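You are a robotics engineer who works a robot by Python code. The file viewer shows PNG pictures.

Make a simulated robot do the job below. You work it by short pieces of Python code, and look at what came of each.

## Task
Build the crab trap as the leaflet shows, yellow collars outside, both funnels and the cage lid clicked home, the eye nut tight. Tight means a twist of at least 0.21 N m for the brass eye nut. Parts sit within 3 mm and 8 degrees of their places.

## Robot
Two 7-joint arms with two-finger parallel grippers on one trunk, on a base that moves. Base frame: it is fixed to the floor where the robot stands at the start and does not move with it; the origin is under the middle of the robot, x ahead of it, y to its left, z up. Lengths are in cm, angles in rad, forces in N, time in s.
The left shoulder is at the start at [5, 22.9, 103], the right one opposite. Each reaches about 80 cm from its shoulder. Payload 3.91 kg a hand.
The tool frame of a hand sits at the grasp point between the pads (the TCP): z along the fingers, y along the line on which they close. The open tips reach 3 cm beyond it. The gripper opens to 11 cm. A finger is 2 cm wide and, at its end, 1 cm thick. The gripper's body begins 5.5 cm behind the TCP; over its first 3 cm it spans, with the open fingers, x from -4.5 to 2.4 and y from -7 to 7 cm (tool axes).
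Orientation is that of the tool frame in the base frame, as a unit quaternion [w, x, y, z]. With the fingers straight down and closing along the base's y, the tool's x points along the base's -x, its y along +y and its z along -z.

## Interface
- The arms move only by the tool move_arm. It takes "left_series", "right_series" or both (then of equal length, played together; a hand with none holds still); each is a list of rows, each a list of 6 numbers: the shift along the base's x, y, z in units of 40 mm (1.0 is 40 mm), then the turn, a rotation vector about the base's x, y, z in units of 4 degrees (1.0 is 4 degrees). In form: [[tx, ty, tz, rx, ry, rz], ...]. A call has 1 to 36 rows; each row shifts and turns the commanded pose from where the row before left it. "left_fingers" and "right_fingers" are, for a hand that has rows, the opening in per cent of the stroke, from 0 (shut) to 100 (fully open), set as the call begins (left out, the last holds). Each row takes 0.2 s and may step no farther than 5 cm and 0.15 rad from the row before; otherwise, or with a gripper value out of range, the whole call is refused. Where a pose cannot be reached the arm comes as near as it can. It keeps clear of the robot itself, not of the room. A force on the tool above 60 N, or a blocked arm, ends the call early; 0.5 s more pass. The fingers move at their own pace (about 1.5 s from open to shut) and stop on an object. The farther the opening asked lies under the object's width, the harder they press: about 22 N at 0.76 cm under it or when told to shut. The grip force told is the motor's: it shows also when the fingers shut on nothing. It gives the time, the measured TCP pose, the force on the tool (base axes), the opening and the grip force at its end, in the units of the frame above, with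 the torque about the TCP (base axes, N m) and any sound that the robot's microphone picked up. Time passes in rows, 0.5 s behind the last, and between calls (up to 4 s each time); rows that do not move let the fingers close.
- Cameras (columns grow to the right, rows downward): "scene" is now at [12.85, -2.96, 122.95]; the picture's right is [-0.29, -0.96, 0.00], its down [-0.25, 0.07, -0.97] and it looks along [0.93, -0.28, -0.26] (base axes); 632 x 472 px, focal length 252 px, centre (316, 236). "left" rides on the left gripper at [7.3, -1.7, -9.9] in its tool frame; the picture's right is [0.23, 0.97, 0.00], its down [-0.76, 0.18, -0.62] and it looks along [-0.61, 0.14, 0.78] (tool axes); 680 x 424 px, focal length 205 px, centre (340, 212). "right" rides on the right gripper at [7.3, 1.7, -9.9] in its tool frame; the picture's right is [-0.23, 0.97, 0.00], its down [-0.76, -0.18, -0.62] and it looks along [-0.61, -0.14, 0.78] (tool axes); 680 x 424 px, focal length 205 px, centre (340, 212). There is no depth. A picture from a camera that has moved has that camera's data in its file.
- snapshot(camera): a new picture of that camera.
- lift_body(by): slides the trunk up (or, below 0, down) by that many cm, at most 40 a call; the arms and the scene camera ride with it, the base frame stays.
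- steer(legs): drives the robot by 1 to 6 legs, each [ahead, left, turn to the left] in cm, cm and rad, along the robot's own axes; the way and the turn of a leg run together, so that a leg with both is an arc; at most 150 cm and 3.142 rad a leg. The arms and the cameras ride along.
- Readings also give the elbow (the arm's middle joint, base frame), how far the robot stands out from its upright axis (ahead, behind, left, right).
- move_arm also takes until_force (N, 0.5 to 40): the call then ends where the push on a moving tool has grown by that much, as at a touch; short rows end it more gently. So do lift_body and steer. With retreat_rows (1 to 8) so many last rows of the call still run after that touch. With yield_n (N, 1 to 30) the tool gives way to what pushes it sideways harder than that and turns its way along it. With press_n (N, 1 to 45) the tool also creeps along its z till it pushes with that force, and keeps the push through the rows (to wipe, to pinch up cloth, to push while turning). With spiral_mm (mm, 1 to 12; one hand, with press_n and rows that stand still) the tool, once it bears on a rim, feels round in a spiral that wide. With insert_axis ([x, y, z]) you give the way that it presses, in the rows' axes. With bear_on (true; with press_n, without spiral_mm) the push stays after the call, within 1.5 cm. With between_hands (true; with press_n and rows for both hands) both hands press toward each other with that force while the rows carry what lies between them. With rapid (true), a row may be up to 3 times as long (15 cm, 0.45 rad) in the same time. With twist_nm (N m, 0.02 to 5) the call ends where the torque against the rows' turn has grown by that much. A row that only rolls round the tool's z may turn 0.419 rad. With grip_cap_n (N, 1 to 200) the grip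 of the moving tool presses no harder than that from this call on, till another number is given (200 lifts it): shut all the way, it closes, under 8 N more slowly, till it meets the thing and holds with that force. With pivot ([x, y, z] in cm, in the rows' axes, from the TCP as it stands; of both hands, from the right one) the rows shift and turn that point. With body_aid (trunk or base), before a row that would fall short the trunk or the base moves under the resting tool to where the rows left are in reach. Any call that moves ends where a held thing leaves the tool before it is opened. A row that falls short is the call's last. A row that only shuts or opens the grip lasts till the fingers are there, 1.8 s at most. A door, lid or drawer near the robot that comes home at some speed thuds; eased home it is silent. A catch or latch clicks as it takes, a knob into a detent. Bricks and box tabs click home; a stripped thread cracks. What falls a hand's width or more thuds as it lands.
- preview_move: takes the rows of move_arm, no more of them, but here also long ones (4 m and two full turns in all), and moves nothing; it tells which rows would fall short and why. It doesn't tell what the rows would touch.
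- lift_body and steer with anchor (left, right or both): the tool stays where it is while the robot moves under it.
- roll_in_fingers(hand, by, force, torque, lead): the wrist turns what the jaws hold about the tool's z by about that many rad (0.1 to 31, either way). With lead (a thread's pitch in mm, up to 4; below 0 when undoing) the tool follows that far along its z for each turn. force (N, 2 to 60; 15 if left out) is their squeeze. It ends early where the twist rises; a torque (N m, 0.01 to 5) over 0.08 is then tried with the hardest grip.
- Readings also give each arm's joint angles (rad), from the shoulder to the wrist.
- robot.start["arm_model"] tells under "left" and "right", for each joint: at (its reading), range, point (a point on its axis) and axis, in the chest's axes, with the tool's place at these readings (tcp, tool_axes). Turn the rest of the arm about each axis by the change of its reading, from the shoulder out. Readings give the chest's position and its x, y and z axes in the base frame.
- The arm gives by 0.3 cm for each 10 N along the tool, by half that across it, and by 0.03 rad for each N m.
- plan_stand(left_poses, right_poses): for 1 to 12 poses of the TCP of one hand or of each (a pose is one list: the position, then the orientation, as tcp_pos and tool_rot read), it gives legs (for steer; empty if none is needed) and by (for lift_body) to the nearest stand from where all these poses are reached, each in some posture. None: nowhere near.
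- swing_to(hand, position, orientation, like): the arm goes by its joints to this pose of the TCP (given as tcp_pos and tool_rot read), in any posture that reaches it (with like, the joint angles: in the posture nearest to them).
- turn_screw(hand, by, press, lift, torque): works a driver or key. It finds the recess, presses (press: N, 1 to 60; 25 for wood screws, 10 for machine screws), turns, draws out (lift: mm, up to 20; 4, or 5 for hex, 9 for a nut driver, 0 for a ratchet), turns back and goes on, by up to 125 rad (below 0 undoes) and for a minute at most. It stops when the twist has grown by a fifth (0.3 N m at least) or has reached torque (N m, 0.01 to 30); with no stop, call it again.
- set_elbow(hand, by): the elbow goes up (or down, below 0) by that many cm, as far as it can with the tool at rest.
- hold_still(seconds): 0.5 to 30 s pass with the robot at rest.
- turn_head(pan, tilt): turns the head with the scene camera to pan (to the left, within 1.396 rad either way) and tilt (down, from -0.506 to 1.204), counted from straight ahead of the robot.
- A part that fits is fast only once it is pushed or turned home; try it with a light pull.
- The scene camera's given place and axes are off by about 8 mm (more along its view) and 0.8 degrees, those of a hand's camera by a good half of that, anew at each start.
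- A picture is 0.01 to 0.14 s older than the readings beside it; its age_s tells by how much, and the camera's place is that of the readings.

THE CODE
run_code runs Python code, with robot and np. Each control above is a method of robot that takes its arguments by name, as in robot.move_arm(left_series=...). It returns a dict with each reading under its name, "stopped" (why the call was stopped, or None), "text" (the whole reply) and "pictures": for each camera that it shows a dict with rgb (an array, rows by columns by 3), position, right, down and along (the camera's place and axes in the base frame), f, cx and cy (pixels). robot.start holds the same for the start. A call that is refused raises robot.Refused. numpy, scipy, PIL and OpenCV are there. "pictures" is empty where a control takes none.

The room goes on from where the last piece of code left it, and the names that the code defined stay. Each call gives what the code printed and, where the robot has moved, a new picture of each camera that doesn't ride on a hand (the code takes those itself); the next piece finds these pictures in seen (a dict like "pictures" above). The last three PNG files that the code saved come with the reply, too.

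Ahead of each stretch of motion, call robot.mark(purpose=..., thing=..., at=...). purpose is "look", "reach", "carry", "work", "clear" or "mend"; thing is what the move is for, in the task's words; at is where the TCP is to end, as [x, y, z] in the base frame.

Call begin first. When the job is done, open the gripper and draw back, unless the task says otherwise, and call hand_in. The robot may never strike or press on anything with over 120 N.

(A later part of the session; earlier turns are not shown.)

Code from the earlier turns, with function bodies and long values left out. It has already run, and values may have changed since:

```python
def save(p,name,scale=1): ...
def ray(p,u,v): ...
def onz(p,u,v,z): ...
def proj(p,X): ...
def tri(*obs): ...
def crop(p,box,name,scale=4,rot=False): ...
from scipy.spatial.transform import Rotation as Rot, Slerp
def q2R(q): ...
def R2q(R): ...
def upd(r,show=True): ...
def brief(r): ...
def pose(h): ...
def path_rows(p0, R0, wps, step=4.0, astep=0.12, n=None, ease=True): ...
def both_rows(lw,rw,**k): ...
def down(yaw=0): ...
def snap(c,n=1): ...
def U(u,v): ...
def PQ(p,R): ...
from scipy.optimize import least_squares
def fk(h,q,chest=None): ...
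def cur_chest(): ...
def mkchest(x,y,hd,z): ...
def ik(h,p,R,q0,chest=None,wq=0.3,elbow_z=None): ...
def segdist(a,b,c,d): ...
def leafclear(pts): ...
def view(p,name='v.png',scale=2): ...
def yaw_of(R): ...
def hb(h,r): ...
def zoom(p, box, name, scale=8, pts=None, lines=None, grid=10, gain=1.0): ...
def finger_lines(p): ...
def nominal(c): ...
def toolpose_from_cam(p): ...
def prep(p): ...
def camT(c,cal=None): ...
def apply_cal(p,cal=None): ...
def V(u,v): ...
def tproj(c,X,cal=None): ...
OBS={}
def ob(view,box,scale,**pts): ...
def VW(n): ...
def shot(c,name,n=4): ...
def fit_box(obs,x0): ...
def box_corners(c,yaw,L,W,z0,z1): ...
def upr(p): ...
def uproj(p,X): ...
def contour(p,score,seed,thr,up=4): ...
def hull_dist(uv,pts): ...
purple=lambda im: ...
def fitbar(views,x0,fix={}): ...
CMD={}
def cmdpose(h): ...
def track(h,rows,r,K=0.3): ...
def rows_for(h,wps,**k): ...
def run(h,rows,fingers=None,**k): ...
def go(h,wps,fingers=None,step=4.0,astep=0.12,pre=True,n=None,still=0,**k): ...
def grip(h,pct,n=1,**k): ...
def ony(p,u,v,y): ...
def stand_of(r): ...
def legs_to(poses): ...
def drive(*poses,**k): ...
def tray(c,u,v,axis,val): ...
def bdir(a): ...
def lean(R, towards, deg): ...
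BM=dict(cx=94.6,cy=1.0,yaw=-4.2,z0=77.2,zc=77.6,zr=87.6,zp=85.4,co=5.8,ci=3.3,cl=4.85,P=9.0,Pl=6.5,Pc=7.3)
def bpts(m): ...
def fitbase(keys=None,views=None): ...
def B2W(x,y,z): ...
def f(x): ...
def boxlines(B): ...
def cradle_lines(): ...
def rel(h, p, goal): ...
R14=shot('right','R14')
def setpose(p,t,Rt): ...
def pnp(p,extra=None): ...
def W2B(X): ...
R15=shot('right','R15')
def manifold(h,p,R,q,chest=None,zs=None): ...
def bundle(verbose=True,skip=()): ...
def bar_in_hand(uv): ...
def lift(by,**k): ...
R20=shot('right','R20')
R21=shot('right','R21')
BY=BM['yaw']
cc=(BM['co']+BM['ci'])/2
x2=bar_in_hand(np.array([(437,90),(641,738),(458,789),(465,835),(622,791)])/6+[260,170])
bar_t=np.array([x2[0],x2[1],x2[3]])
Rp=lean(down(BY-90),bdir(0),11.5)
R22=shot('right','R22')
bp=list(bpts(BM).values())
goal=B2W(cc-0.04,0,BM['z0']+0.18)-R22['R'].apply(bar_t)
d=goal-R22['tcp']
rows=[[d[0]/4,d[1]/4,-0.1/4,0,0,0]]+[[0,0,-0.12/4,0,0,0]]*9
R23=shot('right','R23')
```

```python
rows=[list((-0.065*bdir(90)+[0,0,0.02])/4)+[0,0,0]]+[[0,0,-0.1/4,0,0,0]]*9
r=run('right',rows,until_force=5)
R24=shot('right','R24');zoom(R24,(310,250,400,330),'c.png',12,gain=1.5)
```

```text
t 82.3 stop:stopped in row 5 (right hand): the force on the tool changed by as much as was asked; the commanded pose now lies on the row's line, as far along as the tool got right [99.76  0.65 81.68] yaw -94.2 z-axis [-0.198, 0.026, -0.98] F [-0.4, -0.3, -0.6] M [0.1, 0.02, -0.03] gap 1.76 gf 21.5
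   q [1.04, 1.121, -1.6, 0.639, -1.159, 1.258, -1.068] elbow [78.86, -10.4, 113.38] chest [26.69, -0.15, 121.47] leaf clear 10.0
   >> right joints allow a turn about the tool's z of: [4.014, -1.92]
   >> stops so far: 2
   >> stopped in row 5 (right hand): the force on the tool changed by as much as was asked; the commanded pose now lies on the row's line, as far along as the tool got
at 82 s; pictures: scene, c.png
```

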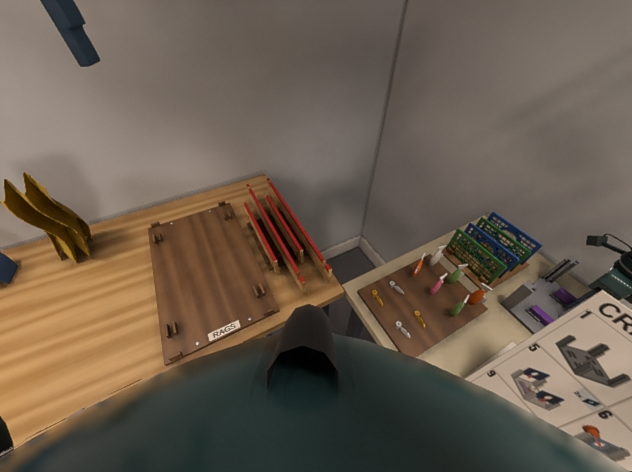

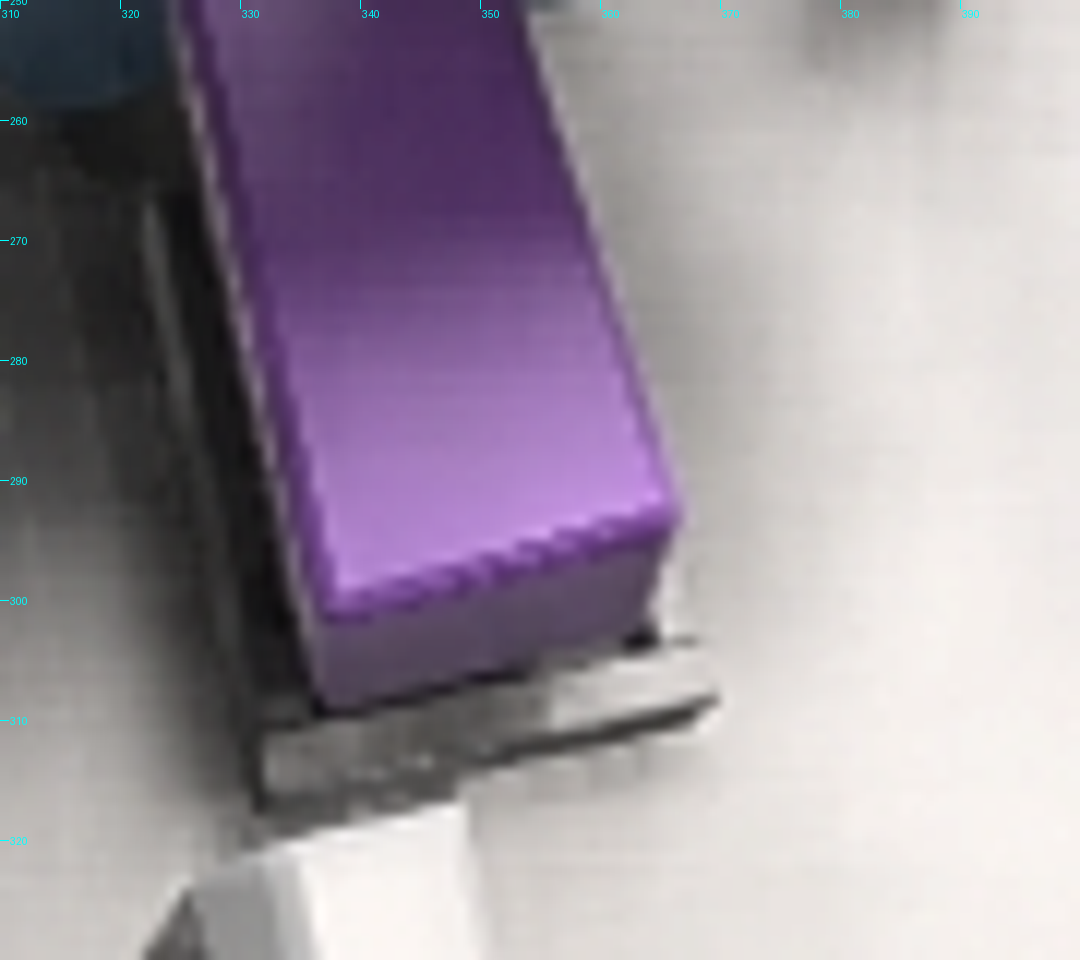

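```python
zoom(R24,(240,170,490,424),'a.png',5,gain=1.4)
zoom(R24,(305,175,365,245),'b.png',14,gain=2.0)
print(r['text'])
```

```text
clock: 82.3
left_tcp_pos: [23.28, 48.59, 130.89]
left_tool_rot: [0.0, -0.492, 0.871, 0.0]
left_ft_force: [-1.0, -0.4, -0.1]
left_moment: [0.03, 0.0, 0.03]
left_finger_gap: 10.99
left_gripper_force: 0.1
left_joint angles: [2.513, 0.866, -1.939, 1.599, -0.965, 1.925, -2.41]
left_elbow: [-2.61, 38.84, 138.35]
right_tcp_pos: [99.76, 0.65, 81.68]
right_tool_rot: [-0.077, 0.729, 0.677, -0.064]
right_ft_force: [-0.4, -0.3, -0.6]
right_moment: [0.1, 0.02, -0.03]
right_finger_gap: 1.76
right_gripper_force: 21.5
right_joint angles: [1.04, 1.121, -1.6, 0.639, -1.159, 1.258, -1.068]
right_elbow: [78.86, -10.4, 113.38]
right joints allow a turn about the tool's z of: [4.014, -1.92]
trunk travel left (down, up): [-43.4, 6.9]
robot x, y, heading: [26.51, -0.38, 1.03]
stands out: [49.2, 29.5, 52.3, 70.9]
chest position: [26.69, -0.15, 121.47]
chest axes: [[0.5161, 0.8565, 0.0], [-0.8565, 0.5161, -0.0001], [-0.0001, 0.0, 1.0]]
head pan, tilt: [0.002, 0.848]
stops so far: 2
stopped in row 5 (right hand): the force on the tool changed by as much as was asked; the commanded pose now lies on the row's line, as far along as the tool got
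at 82 s; pictures: a.png, b.png
```

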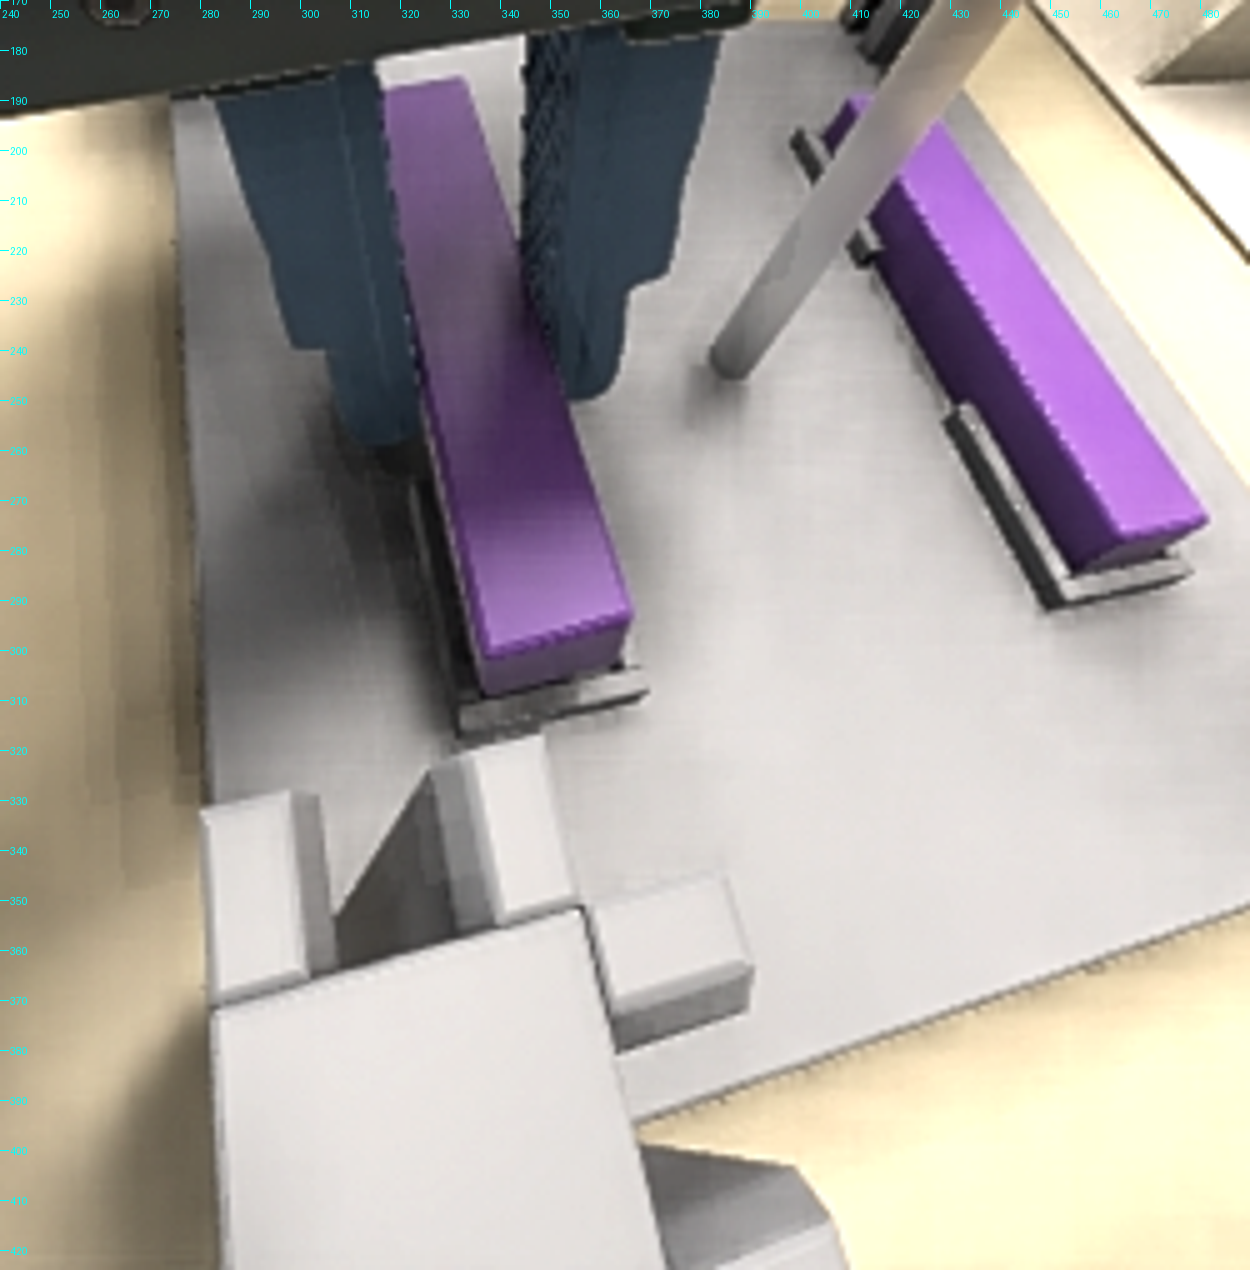

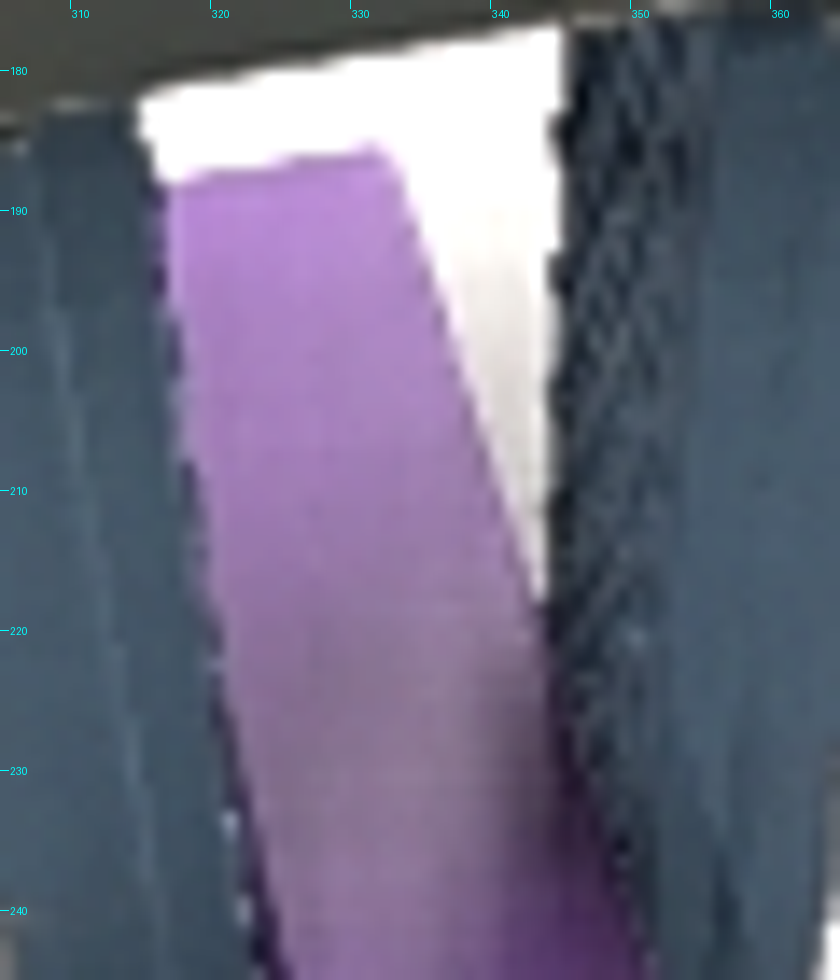

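```python
ob('R24',(240,170),5,cBL1=(459,728),cBL2=(649,689),rodb=(732,357),cFL1=(1067,598),cFL2=(1193,570),cFR1=(801,127),pBLa=(199,811),pBLc=(584,907))
pnp(R24)
def barcorners(p,x): return np.array([W2B(p['tcp']+p['R'].apply([x[0]+a*x[4]/2,x[1]+b*0.9,x[3]])) for a,b in[(1,1),(1,-1),(-1,-1),(-1,1)]])
print(barcorners(R24,x2));print('walls',BM['ci']+0.3,BM['co']-0.3,BM['cl']-0.3,BM['zc'],BM['z0'])
ob('R15',(310,250),12,cFL1=(268,838),cFL2=(752,693))
pnp(R14);x1=bar_in_hand(np.array([(333.7,186.5),(366.9,295.2),(336.3,303.5),(337.6,311),(363.5,304.3)]));print(barcorners(R14,x1))
pnp(R15);print(barcorners(R15,x1))
```

```text
pnp R24 shift [-0.13  0.04  0.04] rot [ 0.04  0.05 -0.08] tcp [99.69  0.69 81.63] {'rodb': [0.2, -0.1], 'cBL1': [0.5, 0.2], 'cBL2': [0.1, -0.1], 'cFL1': [-0.1, 0.2], 'cFL2': [0.2, 0.4], 'cFR1': [-0.1, -0.3], 'pBLa': [0.1, -0.2], 'pBLc': [-0.3, 0.1]}
[[ 5.44  4.45 78.27]
 [ 3.68  4.44 78.63]
 [ 3.68 -4.52 78.51]
 [ 5.44 -4.52 78.15]]
walls 3.6549347469708473 5.534684228470211 4.510216166721562 78.4845033708755 78.05114970111782
pnp R14 shift [-0.02  0.05 -0.02] rot [-0.06  0.06  0.  ] tcp [89.35  1.44 81.87] {'rodb': [0.1, -0.2], 'cBL1': [0.5, 0.3], 'cBL2': [-0.1, 0.1], 'cBR1': [-0.4, -0.1], 'cFL1': [0.1, 0.1], 'cFL2': [0.2, -0.8], 'pFLa': [0.2, 0.0], 'pFLb': [-0.4, 0.0], 'pFLc': [0.1, 0.1]}
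[ 0.09 -0.01  1.6   3.41  8.97] [-0.24  0.33  0.27  0.22 -0.02 -0.24 -0.86  0.1   0.77 -0.34  0.11  0.12]
[[-3.66  4.48 78.66]
 [-5.44  4.48 78.35]
 [-5.42 -4.49 78.36]
 [-3.65 -4.49 78.68]]
pnp R15 shift [-0.01 -0.02 -0.03] rot [-0.  0.  0.] tcp [89.35  1.29 81.3 ] {'cFL1': [0.2, -0.0], 'cFL2': [-0.2, 0.0]}
[[-3.65  4.33 78.1 ]
 [-5.42  4.33 77.79]
 [-5.41 -4.64 77.79]
 [-3.63 -4.64 78.11]]
at 82 s; pictures: none, as the robot has not moved
```

```python
rows=[list((0.05*bdir(0)+0.03*bdir(90)+[0,0,0.05])/4)+[0,0,0]]+[[0,0,-0.1/4,0,0,0]]*8
r=run('right',rows,until_force=6)
R25=shot('right','R25');zoom(R25,(310,250,400,330),'c.png',12,gain=1.5)
```

```text
t 84.0 stop:stopped in row 6 (right hand): the force on the tool changed by as much as was asked; the commanded pose now lies on the row's line, as far along as the tool got right [99.77  0.66 81.7 ] yaw -94.2 z-axis [-0.196, 0.021, -0.98] F [-1.3, -0.5, 0.7] M [0.12, -0.05, 0.02] gap 1.76 gf 22.0
   q [1.044, 1.119, -1.602, 0.637, -1.166, 1.26, -1.061] elbow [78.89, -10.18, 113.67] chest [26.69, -0.15, 121.47] leaf clear 10.1
   >> right joints allow a turn about the tool's z of: [4.014, -1.92]
   >> stops so far: 2
   >> stopped in row 6 (right hand): the force on the tool changed by as much as was asked; the commanded pose now lies on the row's line, as far along as the tool got
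at 84 s; pictures: scene, c.png
```

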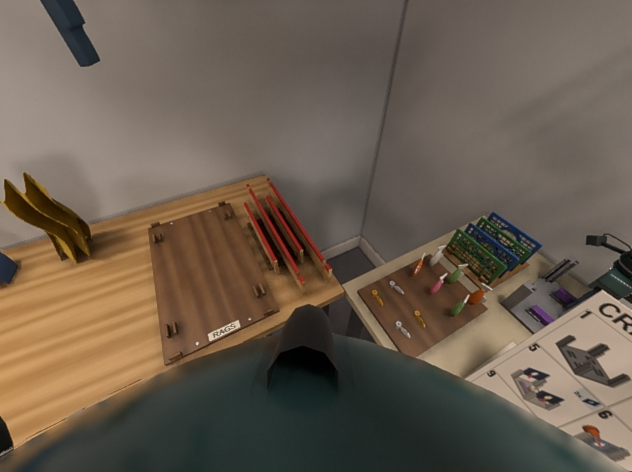

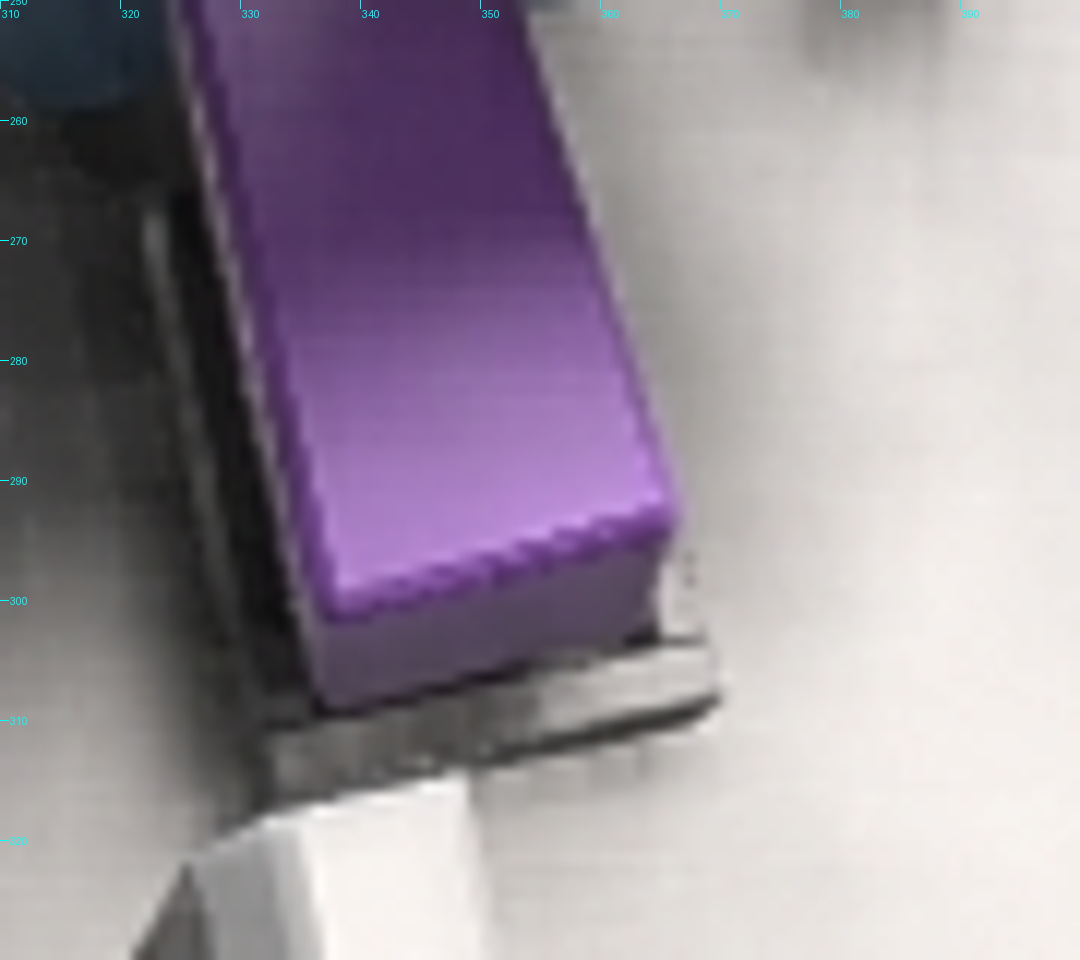

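```python
rows=[[0,0,0.2/4,0,0,0],list((-0.02*bdir(0)-0.085*bdir(90))/4)+[0,0,0],[0]*6]+[[0,0,-0.1/4,0,0,0]]*11
r=run('right',rows,until_force=6)
R26=shot('right','R26');zoom(R26,(310,250,400,330),'c.png',12,gain=1.5)
```

```text
t 86.1 stop:stopped in row 8 (right hand): the force on the tool changed by as much as was asked; the commanded pose now lies on the row's line, as far along as the tool got right [99.84  0.57 81.7 ] yaw -94.4 z-axis [-0.197, 0.013, -0.98] F [-0.4, 1.6, 0.4] M [0.07, -0.02, -0.02] gap 1.76 gf 22.0
   q [1.045, 1.117, -1.604, 0.635, -1.175, 1.265, -1.058] elbow [78.82, -10.4, 113.63] chest [26.69, -0.15, 121.47] leaf clear 10.0
   >> right joints allow a turn about the tool's z of: [4.014, -1.92]
   >> stops so far: 2
   >> stopped in row 8 (right hand): the force on the tool changed by as much as was asked; the commanded pose now lies on the row's line, as far along as the tool got
at 86 s; pictures: scene, c.png
```

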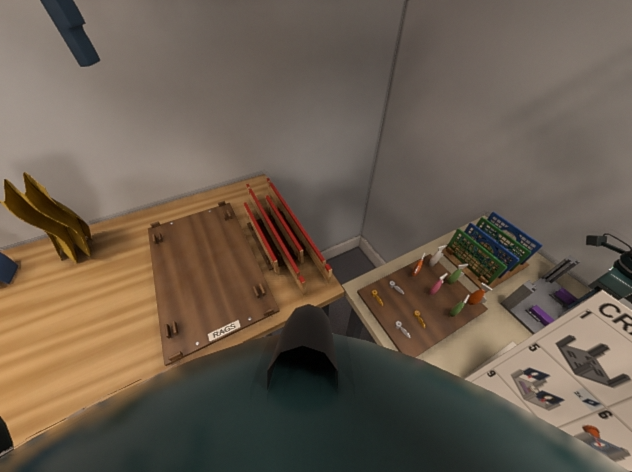

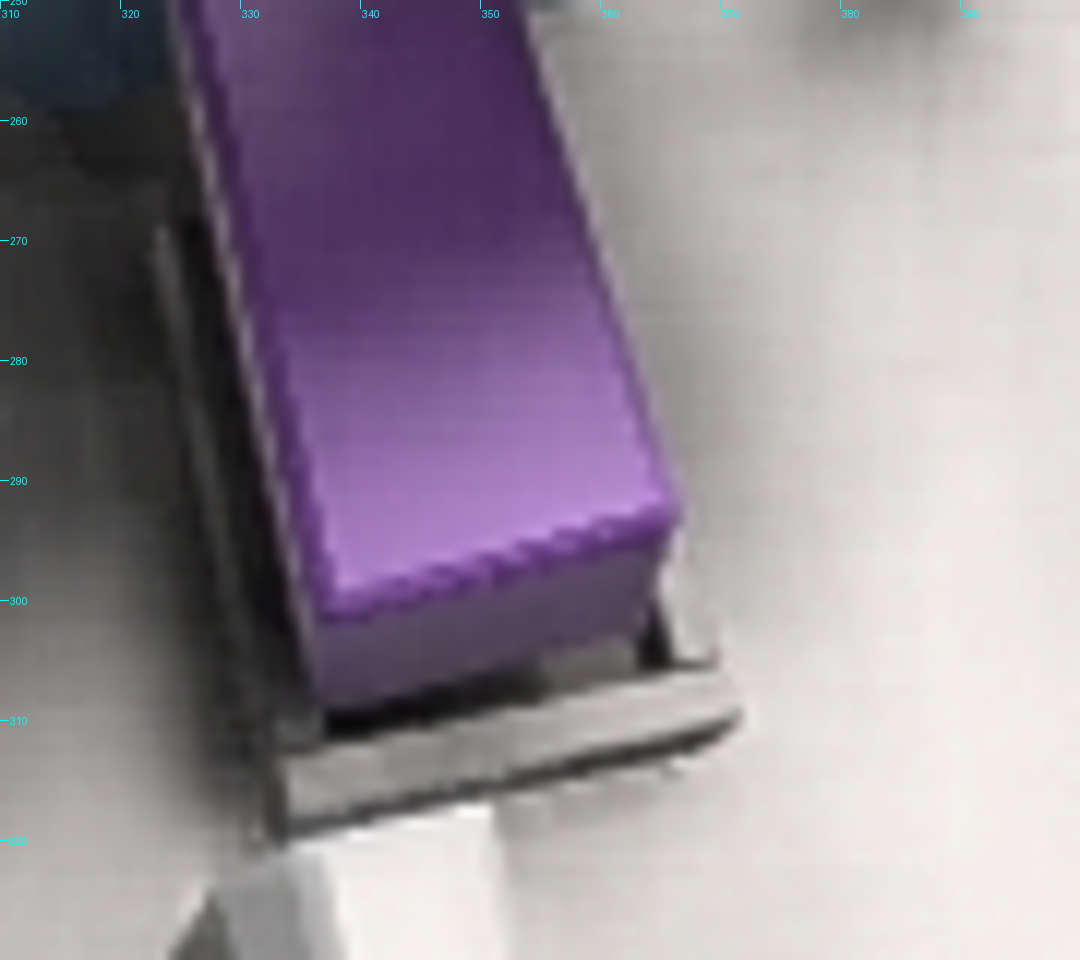

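```python
rows=[[0,0,0.2/4,0,0,0],list((-0.135*bdir(0)+0.09*bdir(90))/4)+[0,0,0],[0]*6]+[[0,0,-0.1/4,0,0,0]]*11
r=run('right',rows,until_force=6)
R27=shot('right','R27');zoom(R27,(310,250,400,330),'c.png',12,gain=1.5)
```

```text
t 88.5 stop:stopped in row 10 (right hand): the force on the tool changed by as much as was asked; the commanded pose now lies on the row's line, as far along as the tool got right [99.71  0.88 81.69] yaw -94.3 z-axis [-0.199, 0.016, -0.98] F [-0.4, -0.4, -1.1] M [0.0, -0.04, 0.02] gap 1.76 gf 22.2
   q [1.042, 1.121, -1.599, 0.642, -1.171, 1.26, -1.056] elbow [78.96, -10.18, 113.6] chest [26.71, -0.15, 121.47] leaf clear 10.1
   >> right joints allow a turn about the tool's z of: [4.014, -1.92]
   >> stops so far: 2
   >> stopped in row 10 (right hand): the force on the tool changed by as much as was asked; the commanded pose now lies on the row's line, as far along as the tool got
at 89 s; pictures: scene, c.png
```

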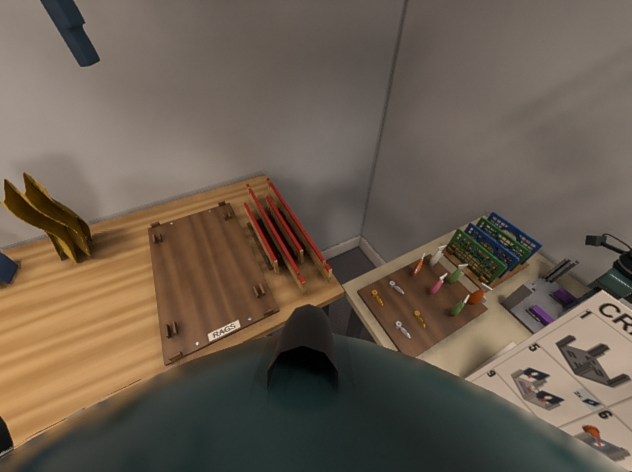

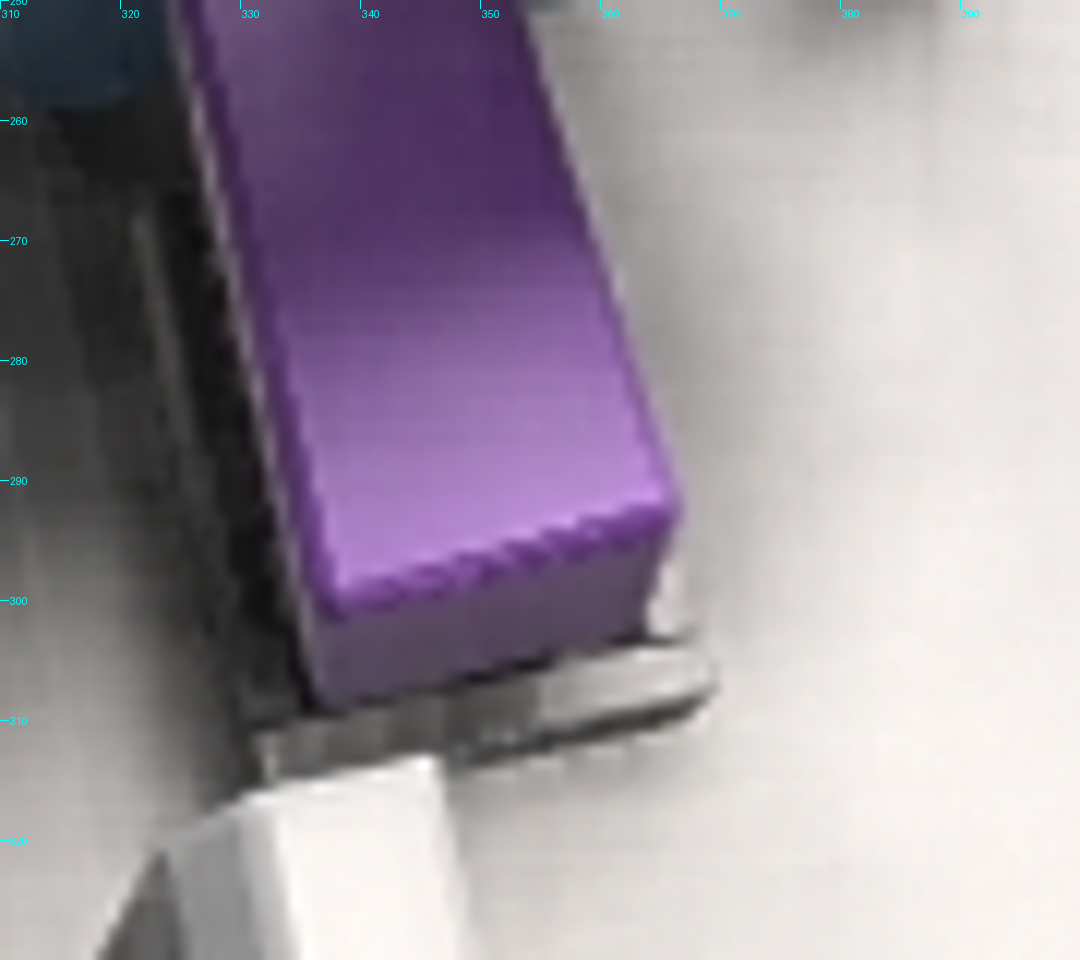

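```python
robot.mark(purpose='clear',thing='second ballast bar',at=[96,1,95])
r=grip('right',23)
R28=shot('right','R28');zoom(R28,(290,170,400,330),'c.png',7,gain=1.5)
p=cmdpose('right')[0]
r=go('right',[(p+[0.7,0,4],None)],step=2.5)
R29=shot('right','R29');zoom(R29,(260,190,480,380),'a.png',6,gain=1.3)
```

```text
t 89.2 stop:None right [99.71  0.87 81.69] yaw -94.2 z-axis [-0.199, 0.019, -0.98] F [0.1, 0.3, -0.5] M [-0.01, 0.02, 0.03] gap 2.56 gf 0.0
   q [1.042, 1.119, -1.599, 0.641, -1.171, 1.26, -1.058] elbow [78.96, -10.18, 113.6] chest [26.7, -0.15, 121.48] leaf clear 10.0
   >> right joints allow a turn about the tool's z of: [4.014, -1.92]
   >> stops so far: 2
t 90.3 stop:None right [100.29   0.78  85.68] yaw -94.3 z-axis [-0.198, 0.017, -0.98] F [0.4, 0.0, -0.1] M [0.0, -0.04, -0.02] gap 2.56 gf 0.1
   q [1.133, 1.187, -1.593, 0.724, -1.229, 1.332, -1.012] elbow [78.91, -11.52, 115.78] chest [26.7, -0.16, 121.48] leaf clear 12.2
   >> right joints allow a turn about the tool's z of: [4.014, -1.92]
   >> stops so far: 2
at 90 s; pictures: scene, c.png, a.png
```

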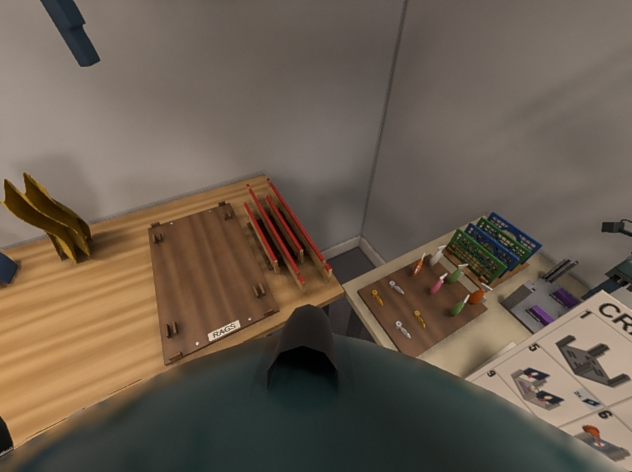

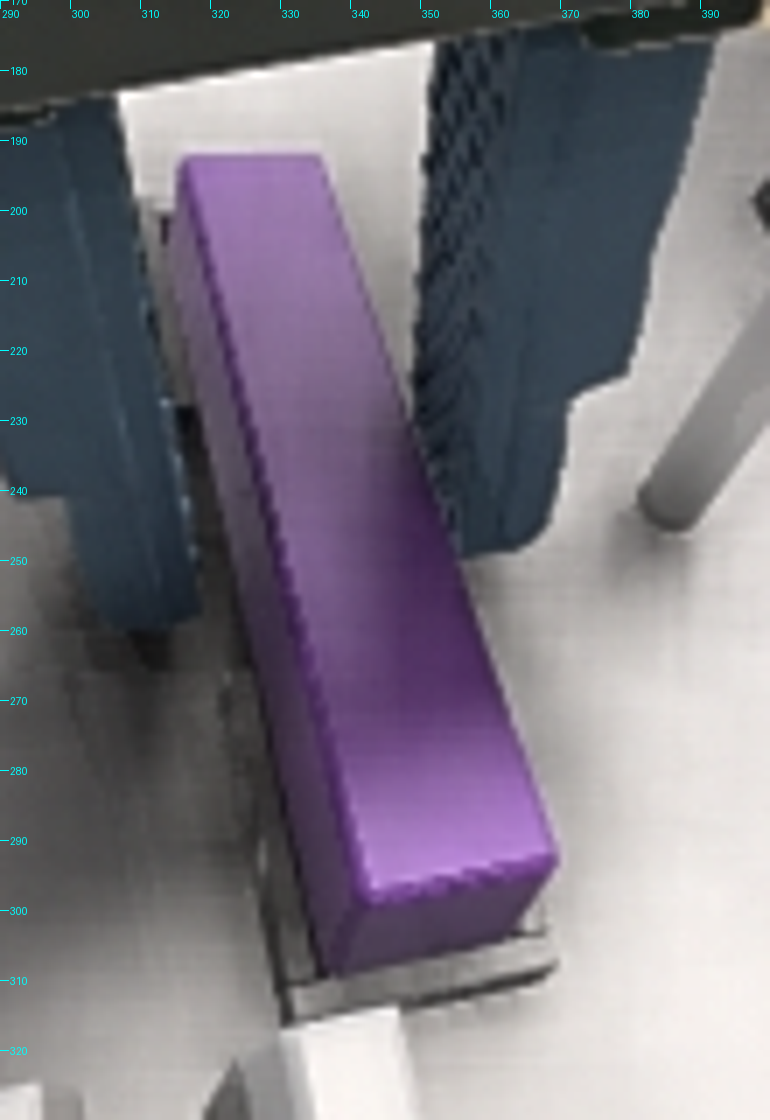

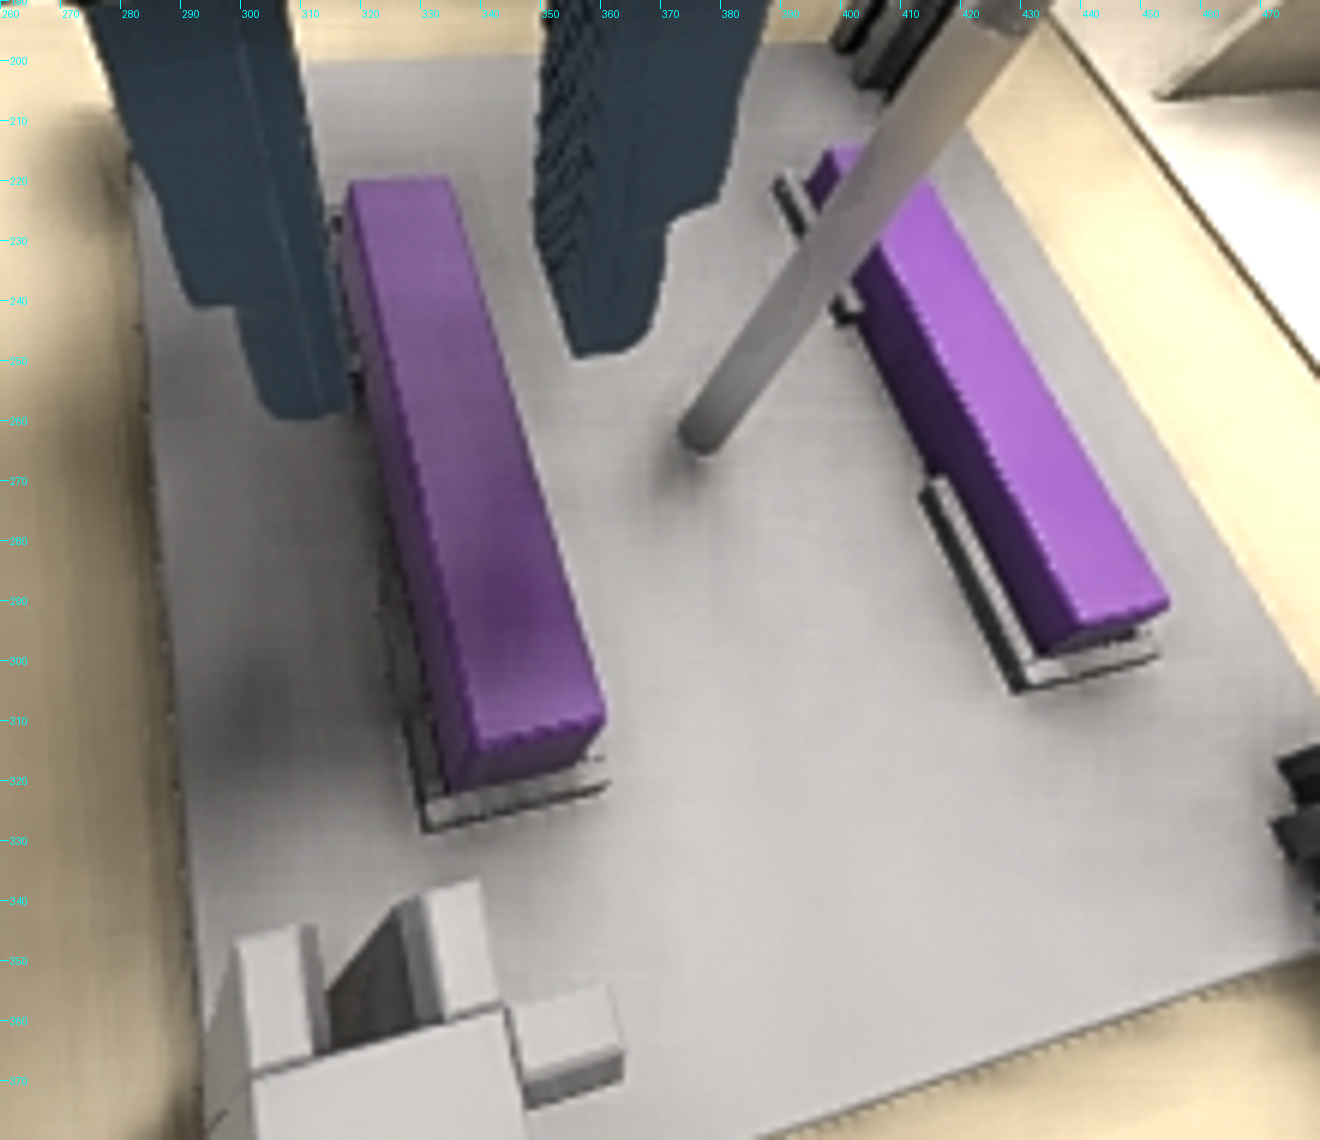

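```python
ob('R29',(260,190),6,cBL1=(428,829),cBL2=(612,785),rodb=(701,434),cFL1=(1030,685),cFL2=(1160,652),cFR1=(781,173),pBLa=(238,937),pBLc=(505,1008),rodt=(1012,-10))
OBS['rodt']=[o for o in OBS['rodt'] if o[0]!='R29']
pnp(R29)
def fit6(ps,x0,L=8.96,W=1.8,H=1.8,seedz=79.8):
    cs=[(p,contour(p,purple,uproj(p,B2W(x0[0],x0[1]+1,seedz)),2)[::3]) for p in ps]
    def corners(x):
        Rr=Rot.from_rotvec(x[3:]);return np.array([B2W(*(x[:3]+Rr.apply([a*W/2,b*L/2,c*H/2]))) for a in(1,-1) for b in(1,-1) for c in(1,-1)])
    def f(x): return np.concatenate([hull_dist(uproj(p,corners(x)),c) for p,c in cs])
    s=least_squares(f,np.r_[x0,0,0,0],loss='cauchy',f_scale=0.3);print(s.x[:3],np.degrees(s.x[3:]),np.median(abs(s.fun)));return s.x
top=[(350,180),(448,177),(607,715),(476,741)]
for z in(79.85,80.05,80.3): print(z,[W2B(onz(R29,*V(260+u/6,190+v/6),z))[:2] for u,v in top],'| front',[W2B(onz(R29,*V(260+u/6,190+v/6),z))[:2] for u,v in[(828,146),(1171,603),(1079,626)]])
```

```text
pnp R29 shift [-0.05 -0.01  0.04] rot [-0.04  0.   -0.03] tcp [100.3    0.72  85.63] {'rodb': [0.4, -0.4], 'cBL1': [-0.0, -0.6], 'cBL2': [-0.3, -0.4], 'cFL1': [-0.2, 0.1], 'cFL2': [0.2, 0.5], 'cFR1': [0.0, 0.2], 'pBLa': [-0.0, 0.4], 'pBLc': [0.1, -0.2]}
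79.85 [array([ 5.41, -4.37]), array([ 3.76, -4.29]), array([3.63, 4.29]), array([5.34, 4.27])] | front [array([-3.58, -4.39]), array([-5.26,  4.4 ]), array([-3.58,  4.44])]
80.05 [array([ 5.46, -4.21]), array([ 3.83, -4.14]), array([3.7 , 4.33]), array([5.39, 4.31])] | front [array([-3.41, -4.23]), array([-5.08,  4.44]), array([-3.41,  4.48])]
80.3 [array([ 5.52, -4.02]), array([ 3.92, -3.95]), array([3.79, 4.38]), array([5.45, 4.36])] | front [array([-3.21, -4.04]), array([-4.85,  4.49]), array([-3.21,  4.53])]
at 90 s; pictures: none, as the robot has not moved
```

```python
Rn=lean(down(BM['yaw']-90),bdir(90),6)
tip=lambda X,Rr: np.array(X)-Rr.apply([0,0,3])
robot.mark(purpose='mend',thing='second ballast bar',at=list(map(float,tip(B2W(4.2,5.35,79.2),Rn))))
off=cmdpose('right')[0]-R29['tcp']
r=go('right',[(tip(B2W(4.3,6.0,83),Rn)+off,Rn),(tip(B2W(4.2,6.0,79.2),Rn)+off,Rn)],fingers=0,step=2,astep=0.08)
R30=shot('right','R30');zoom(R30,(240,170,520,380),'a.png',5,gain=1.3,pts=list(bpts(BM).values()))
```

```text
t 92.1 stop:None right [99.31  7.01 82.26] yaw -94.2 z-axis [-0.009, -0.101, -0.995] F [0.5, 0.4, 0.0] M [-0.01, 0.01, -0.03] gap 0.0 gf 17.1
   q [1.152, 1.079, -1.662, 0.869, -1.487, 1.175, -0.677] elbow [79.2, -8.35, 114.57] chest [26.71, -0.15, 121.48] leaf clear 10.7
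   >> right joints allow a turn about the tool's z of: [3.665, -2.269]
   >> stops so far: 2
at 92 s; pictures: scene, a.png
```

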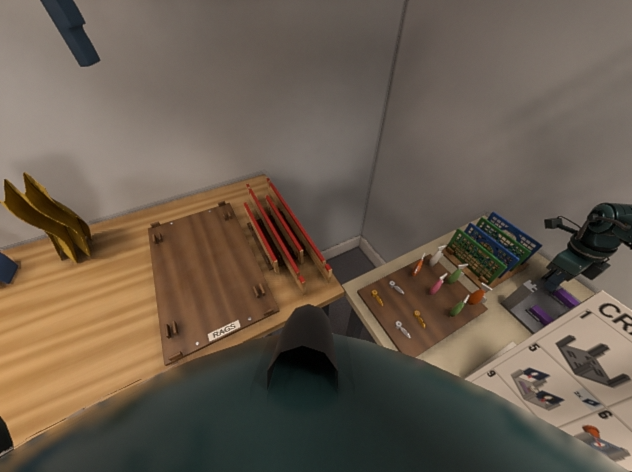

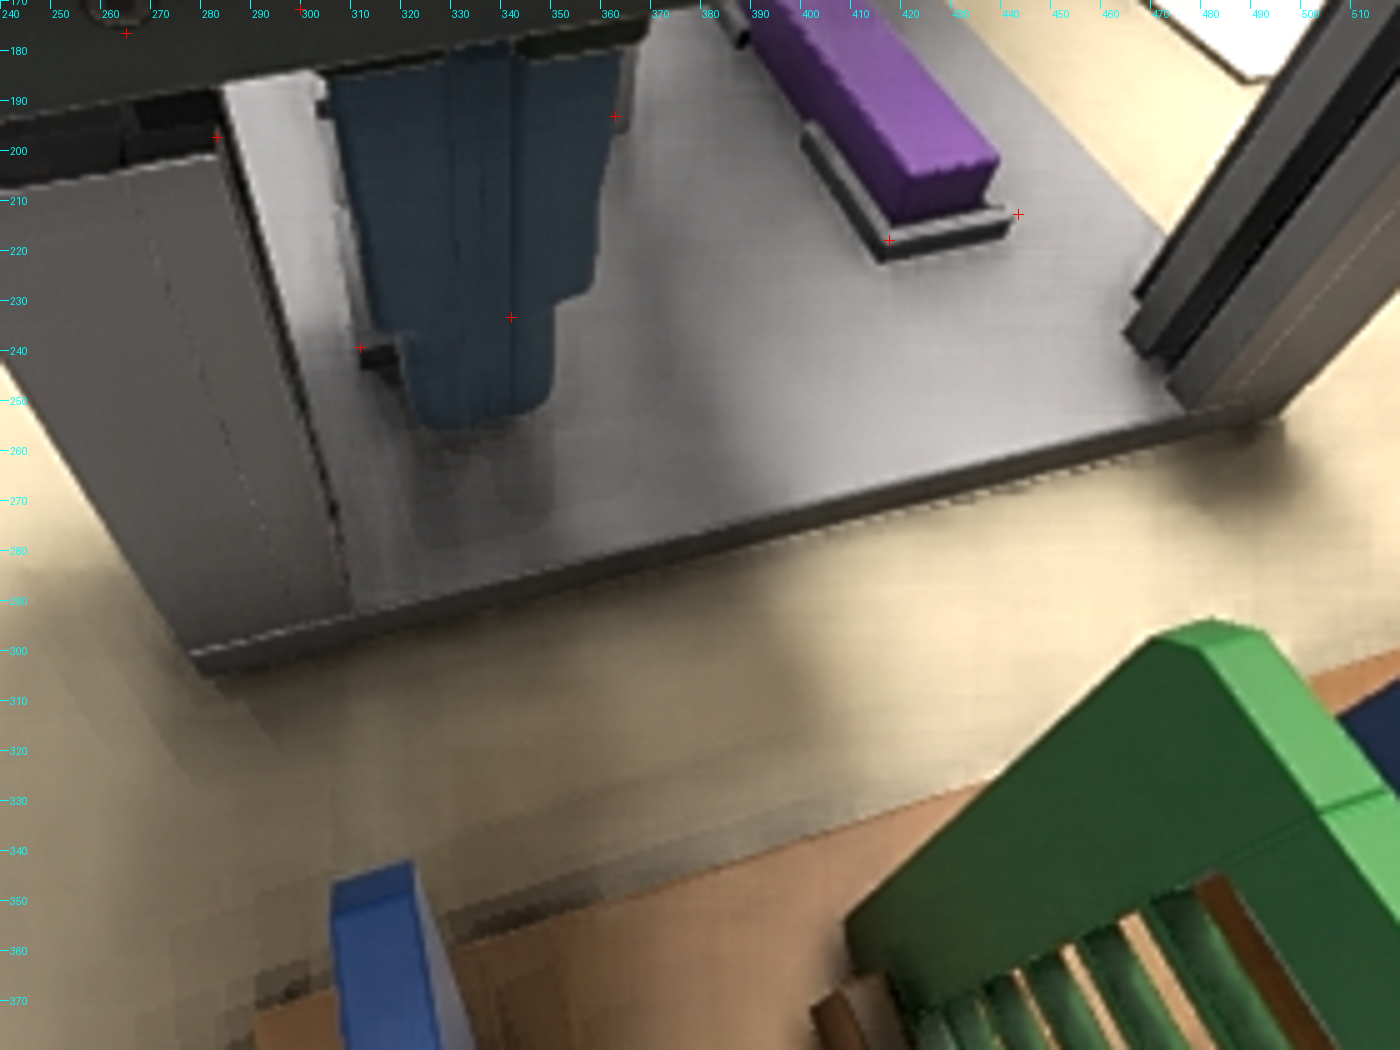

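```python
view(R30,'r.png')
rows=[list(-0.1*bdir(90)/4)+[0,0,0]]*7+[[0]*6]
r=run('right',rows,until_force=4)
R31=shot('right','R31')
p=cmdpose('right')[0]
robot.mark(purpose='clear',thing='second ballast bar',at=[94,4,97])
r=go('right',[(p+0.6*bdir(90)+[0,0,1],None),(p+0.6*bdir(90)+[0,0,8],None),([96.5,3,96],down(-94))],step=3,fingers=None)
R32=shot('right','R32');zoom(R32,(220,170,480,400),'a.png',5.5,gain=1.3,pts=list(bpts(BM).values()))
```

```text
t 93.9 stop:None right [99.09  6.67 82.19] yaw -94.2 z-axis [-0.008, -0.1, -0.995] F [0.1, 2.1, 0.2] M [0.11, 0.0, 0.0] gap 0.0 gf 16.9
   q [1.147, 1.098, -1.662, 0.888, -1.485, 1.166, -0.677] elbow [79.16, -9.22, 114.75] chest [26.7, -0.13, 121.48] leaf clear 10.8
   >> right joints allow a turn about the tool's z of: [3.665, -2.269]
   >> stops so far: 2
t 95.7 stop:None right [96.32  2.92 95.98] yaw -94.2 z-axis [0.001, -0.007, -1.0] F [1.2, 0.1, -0.1] M [0.01, -0.03, 0.03] gap 0.0 gf 17.8
   q [1.372, 1.485, -1.56, 1.403, -1.56, 1.388, -0.553] elbow [77.74, -19.54, 120.42] chest [26.69, -0.17, 121.48] leaf clear 16.6
   >> right joints allow a turn about the tool's z of: [3.491, -2.443]
   >> stops so far: 2
at 96 s; pictures: scene, r.png, a.png
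```

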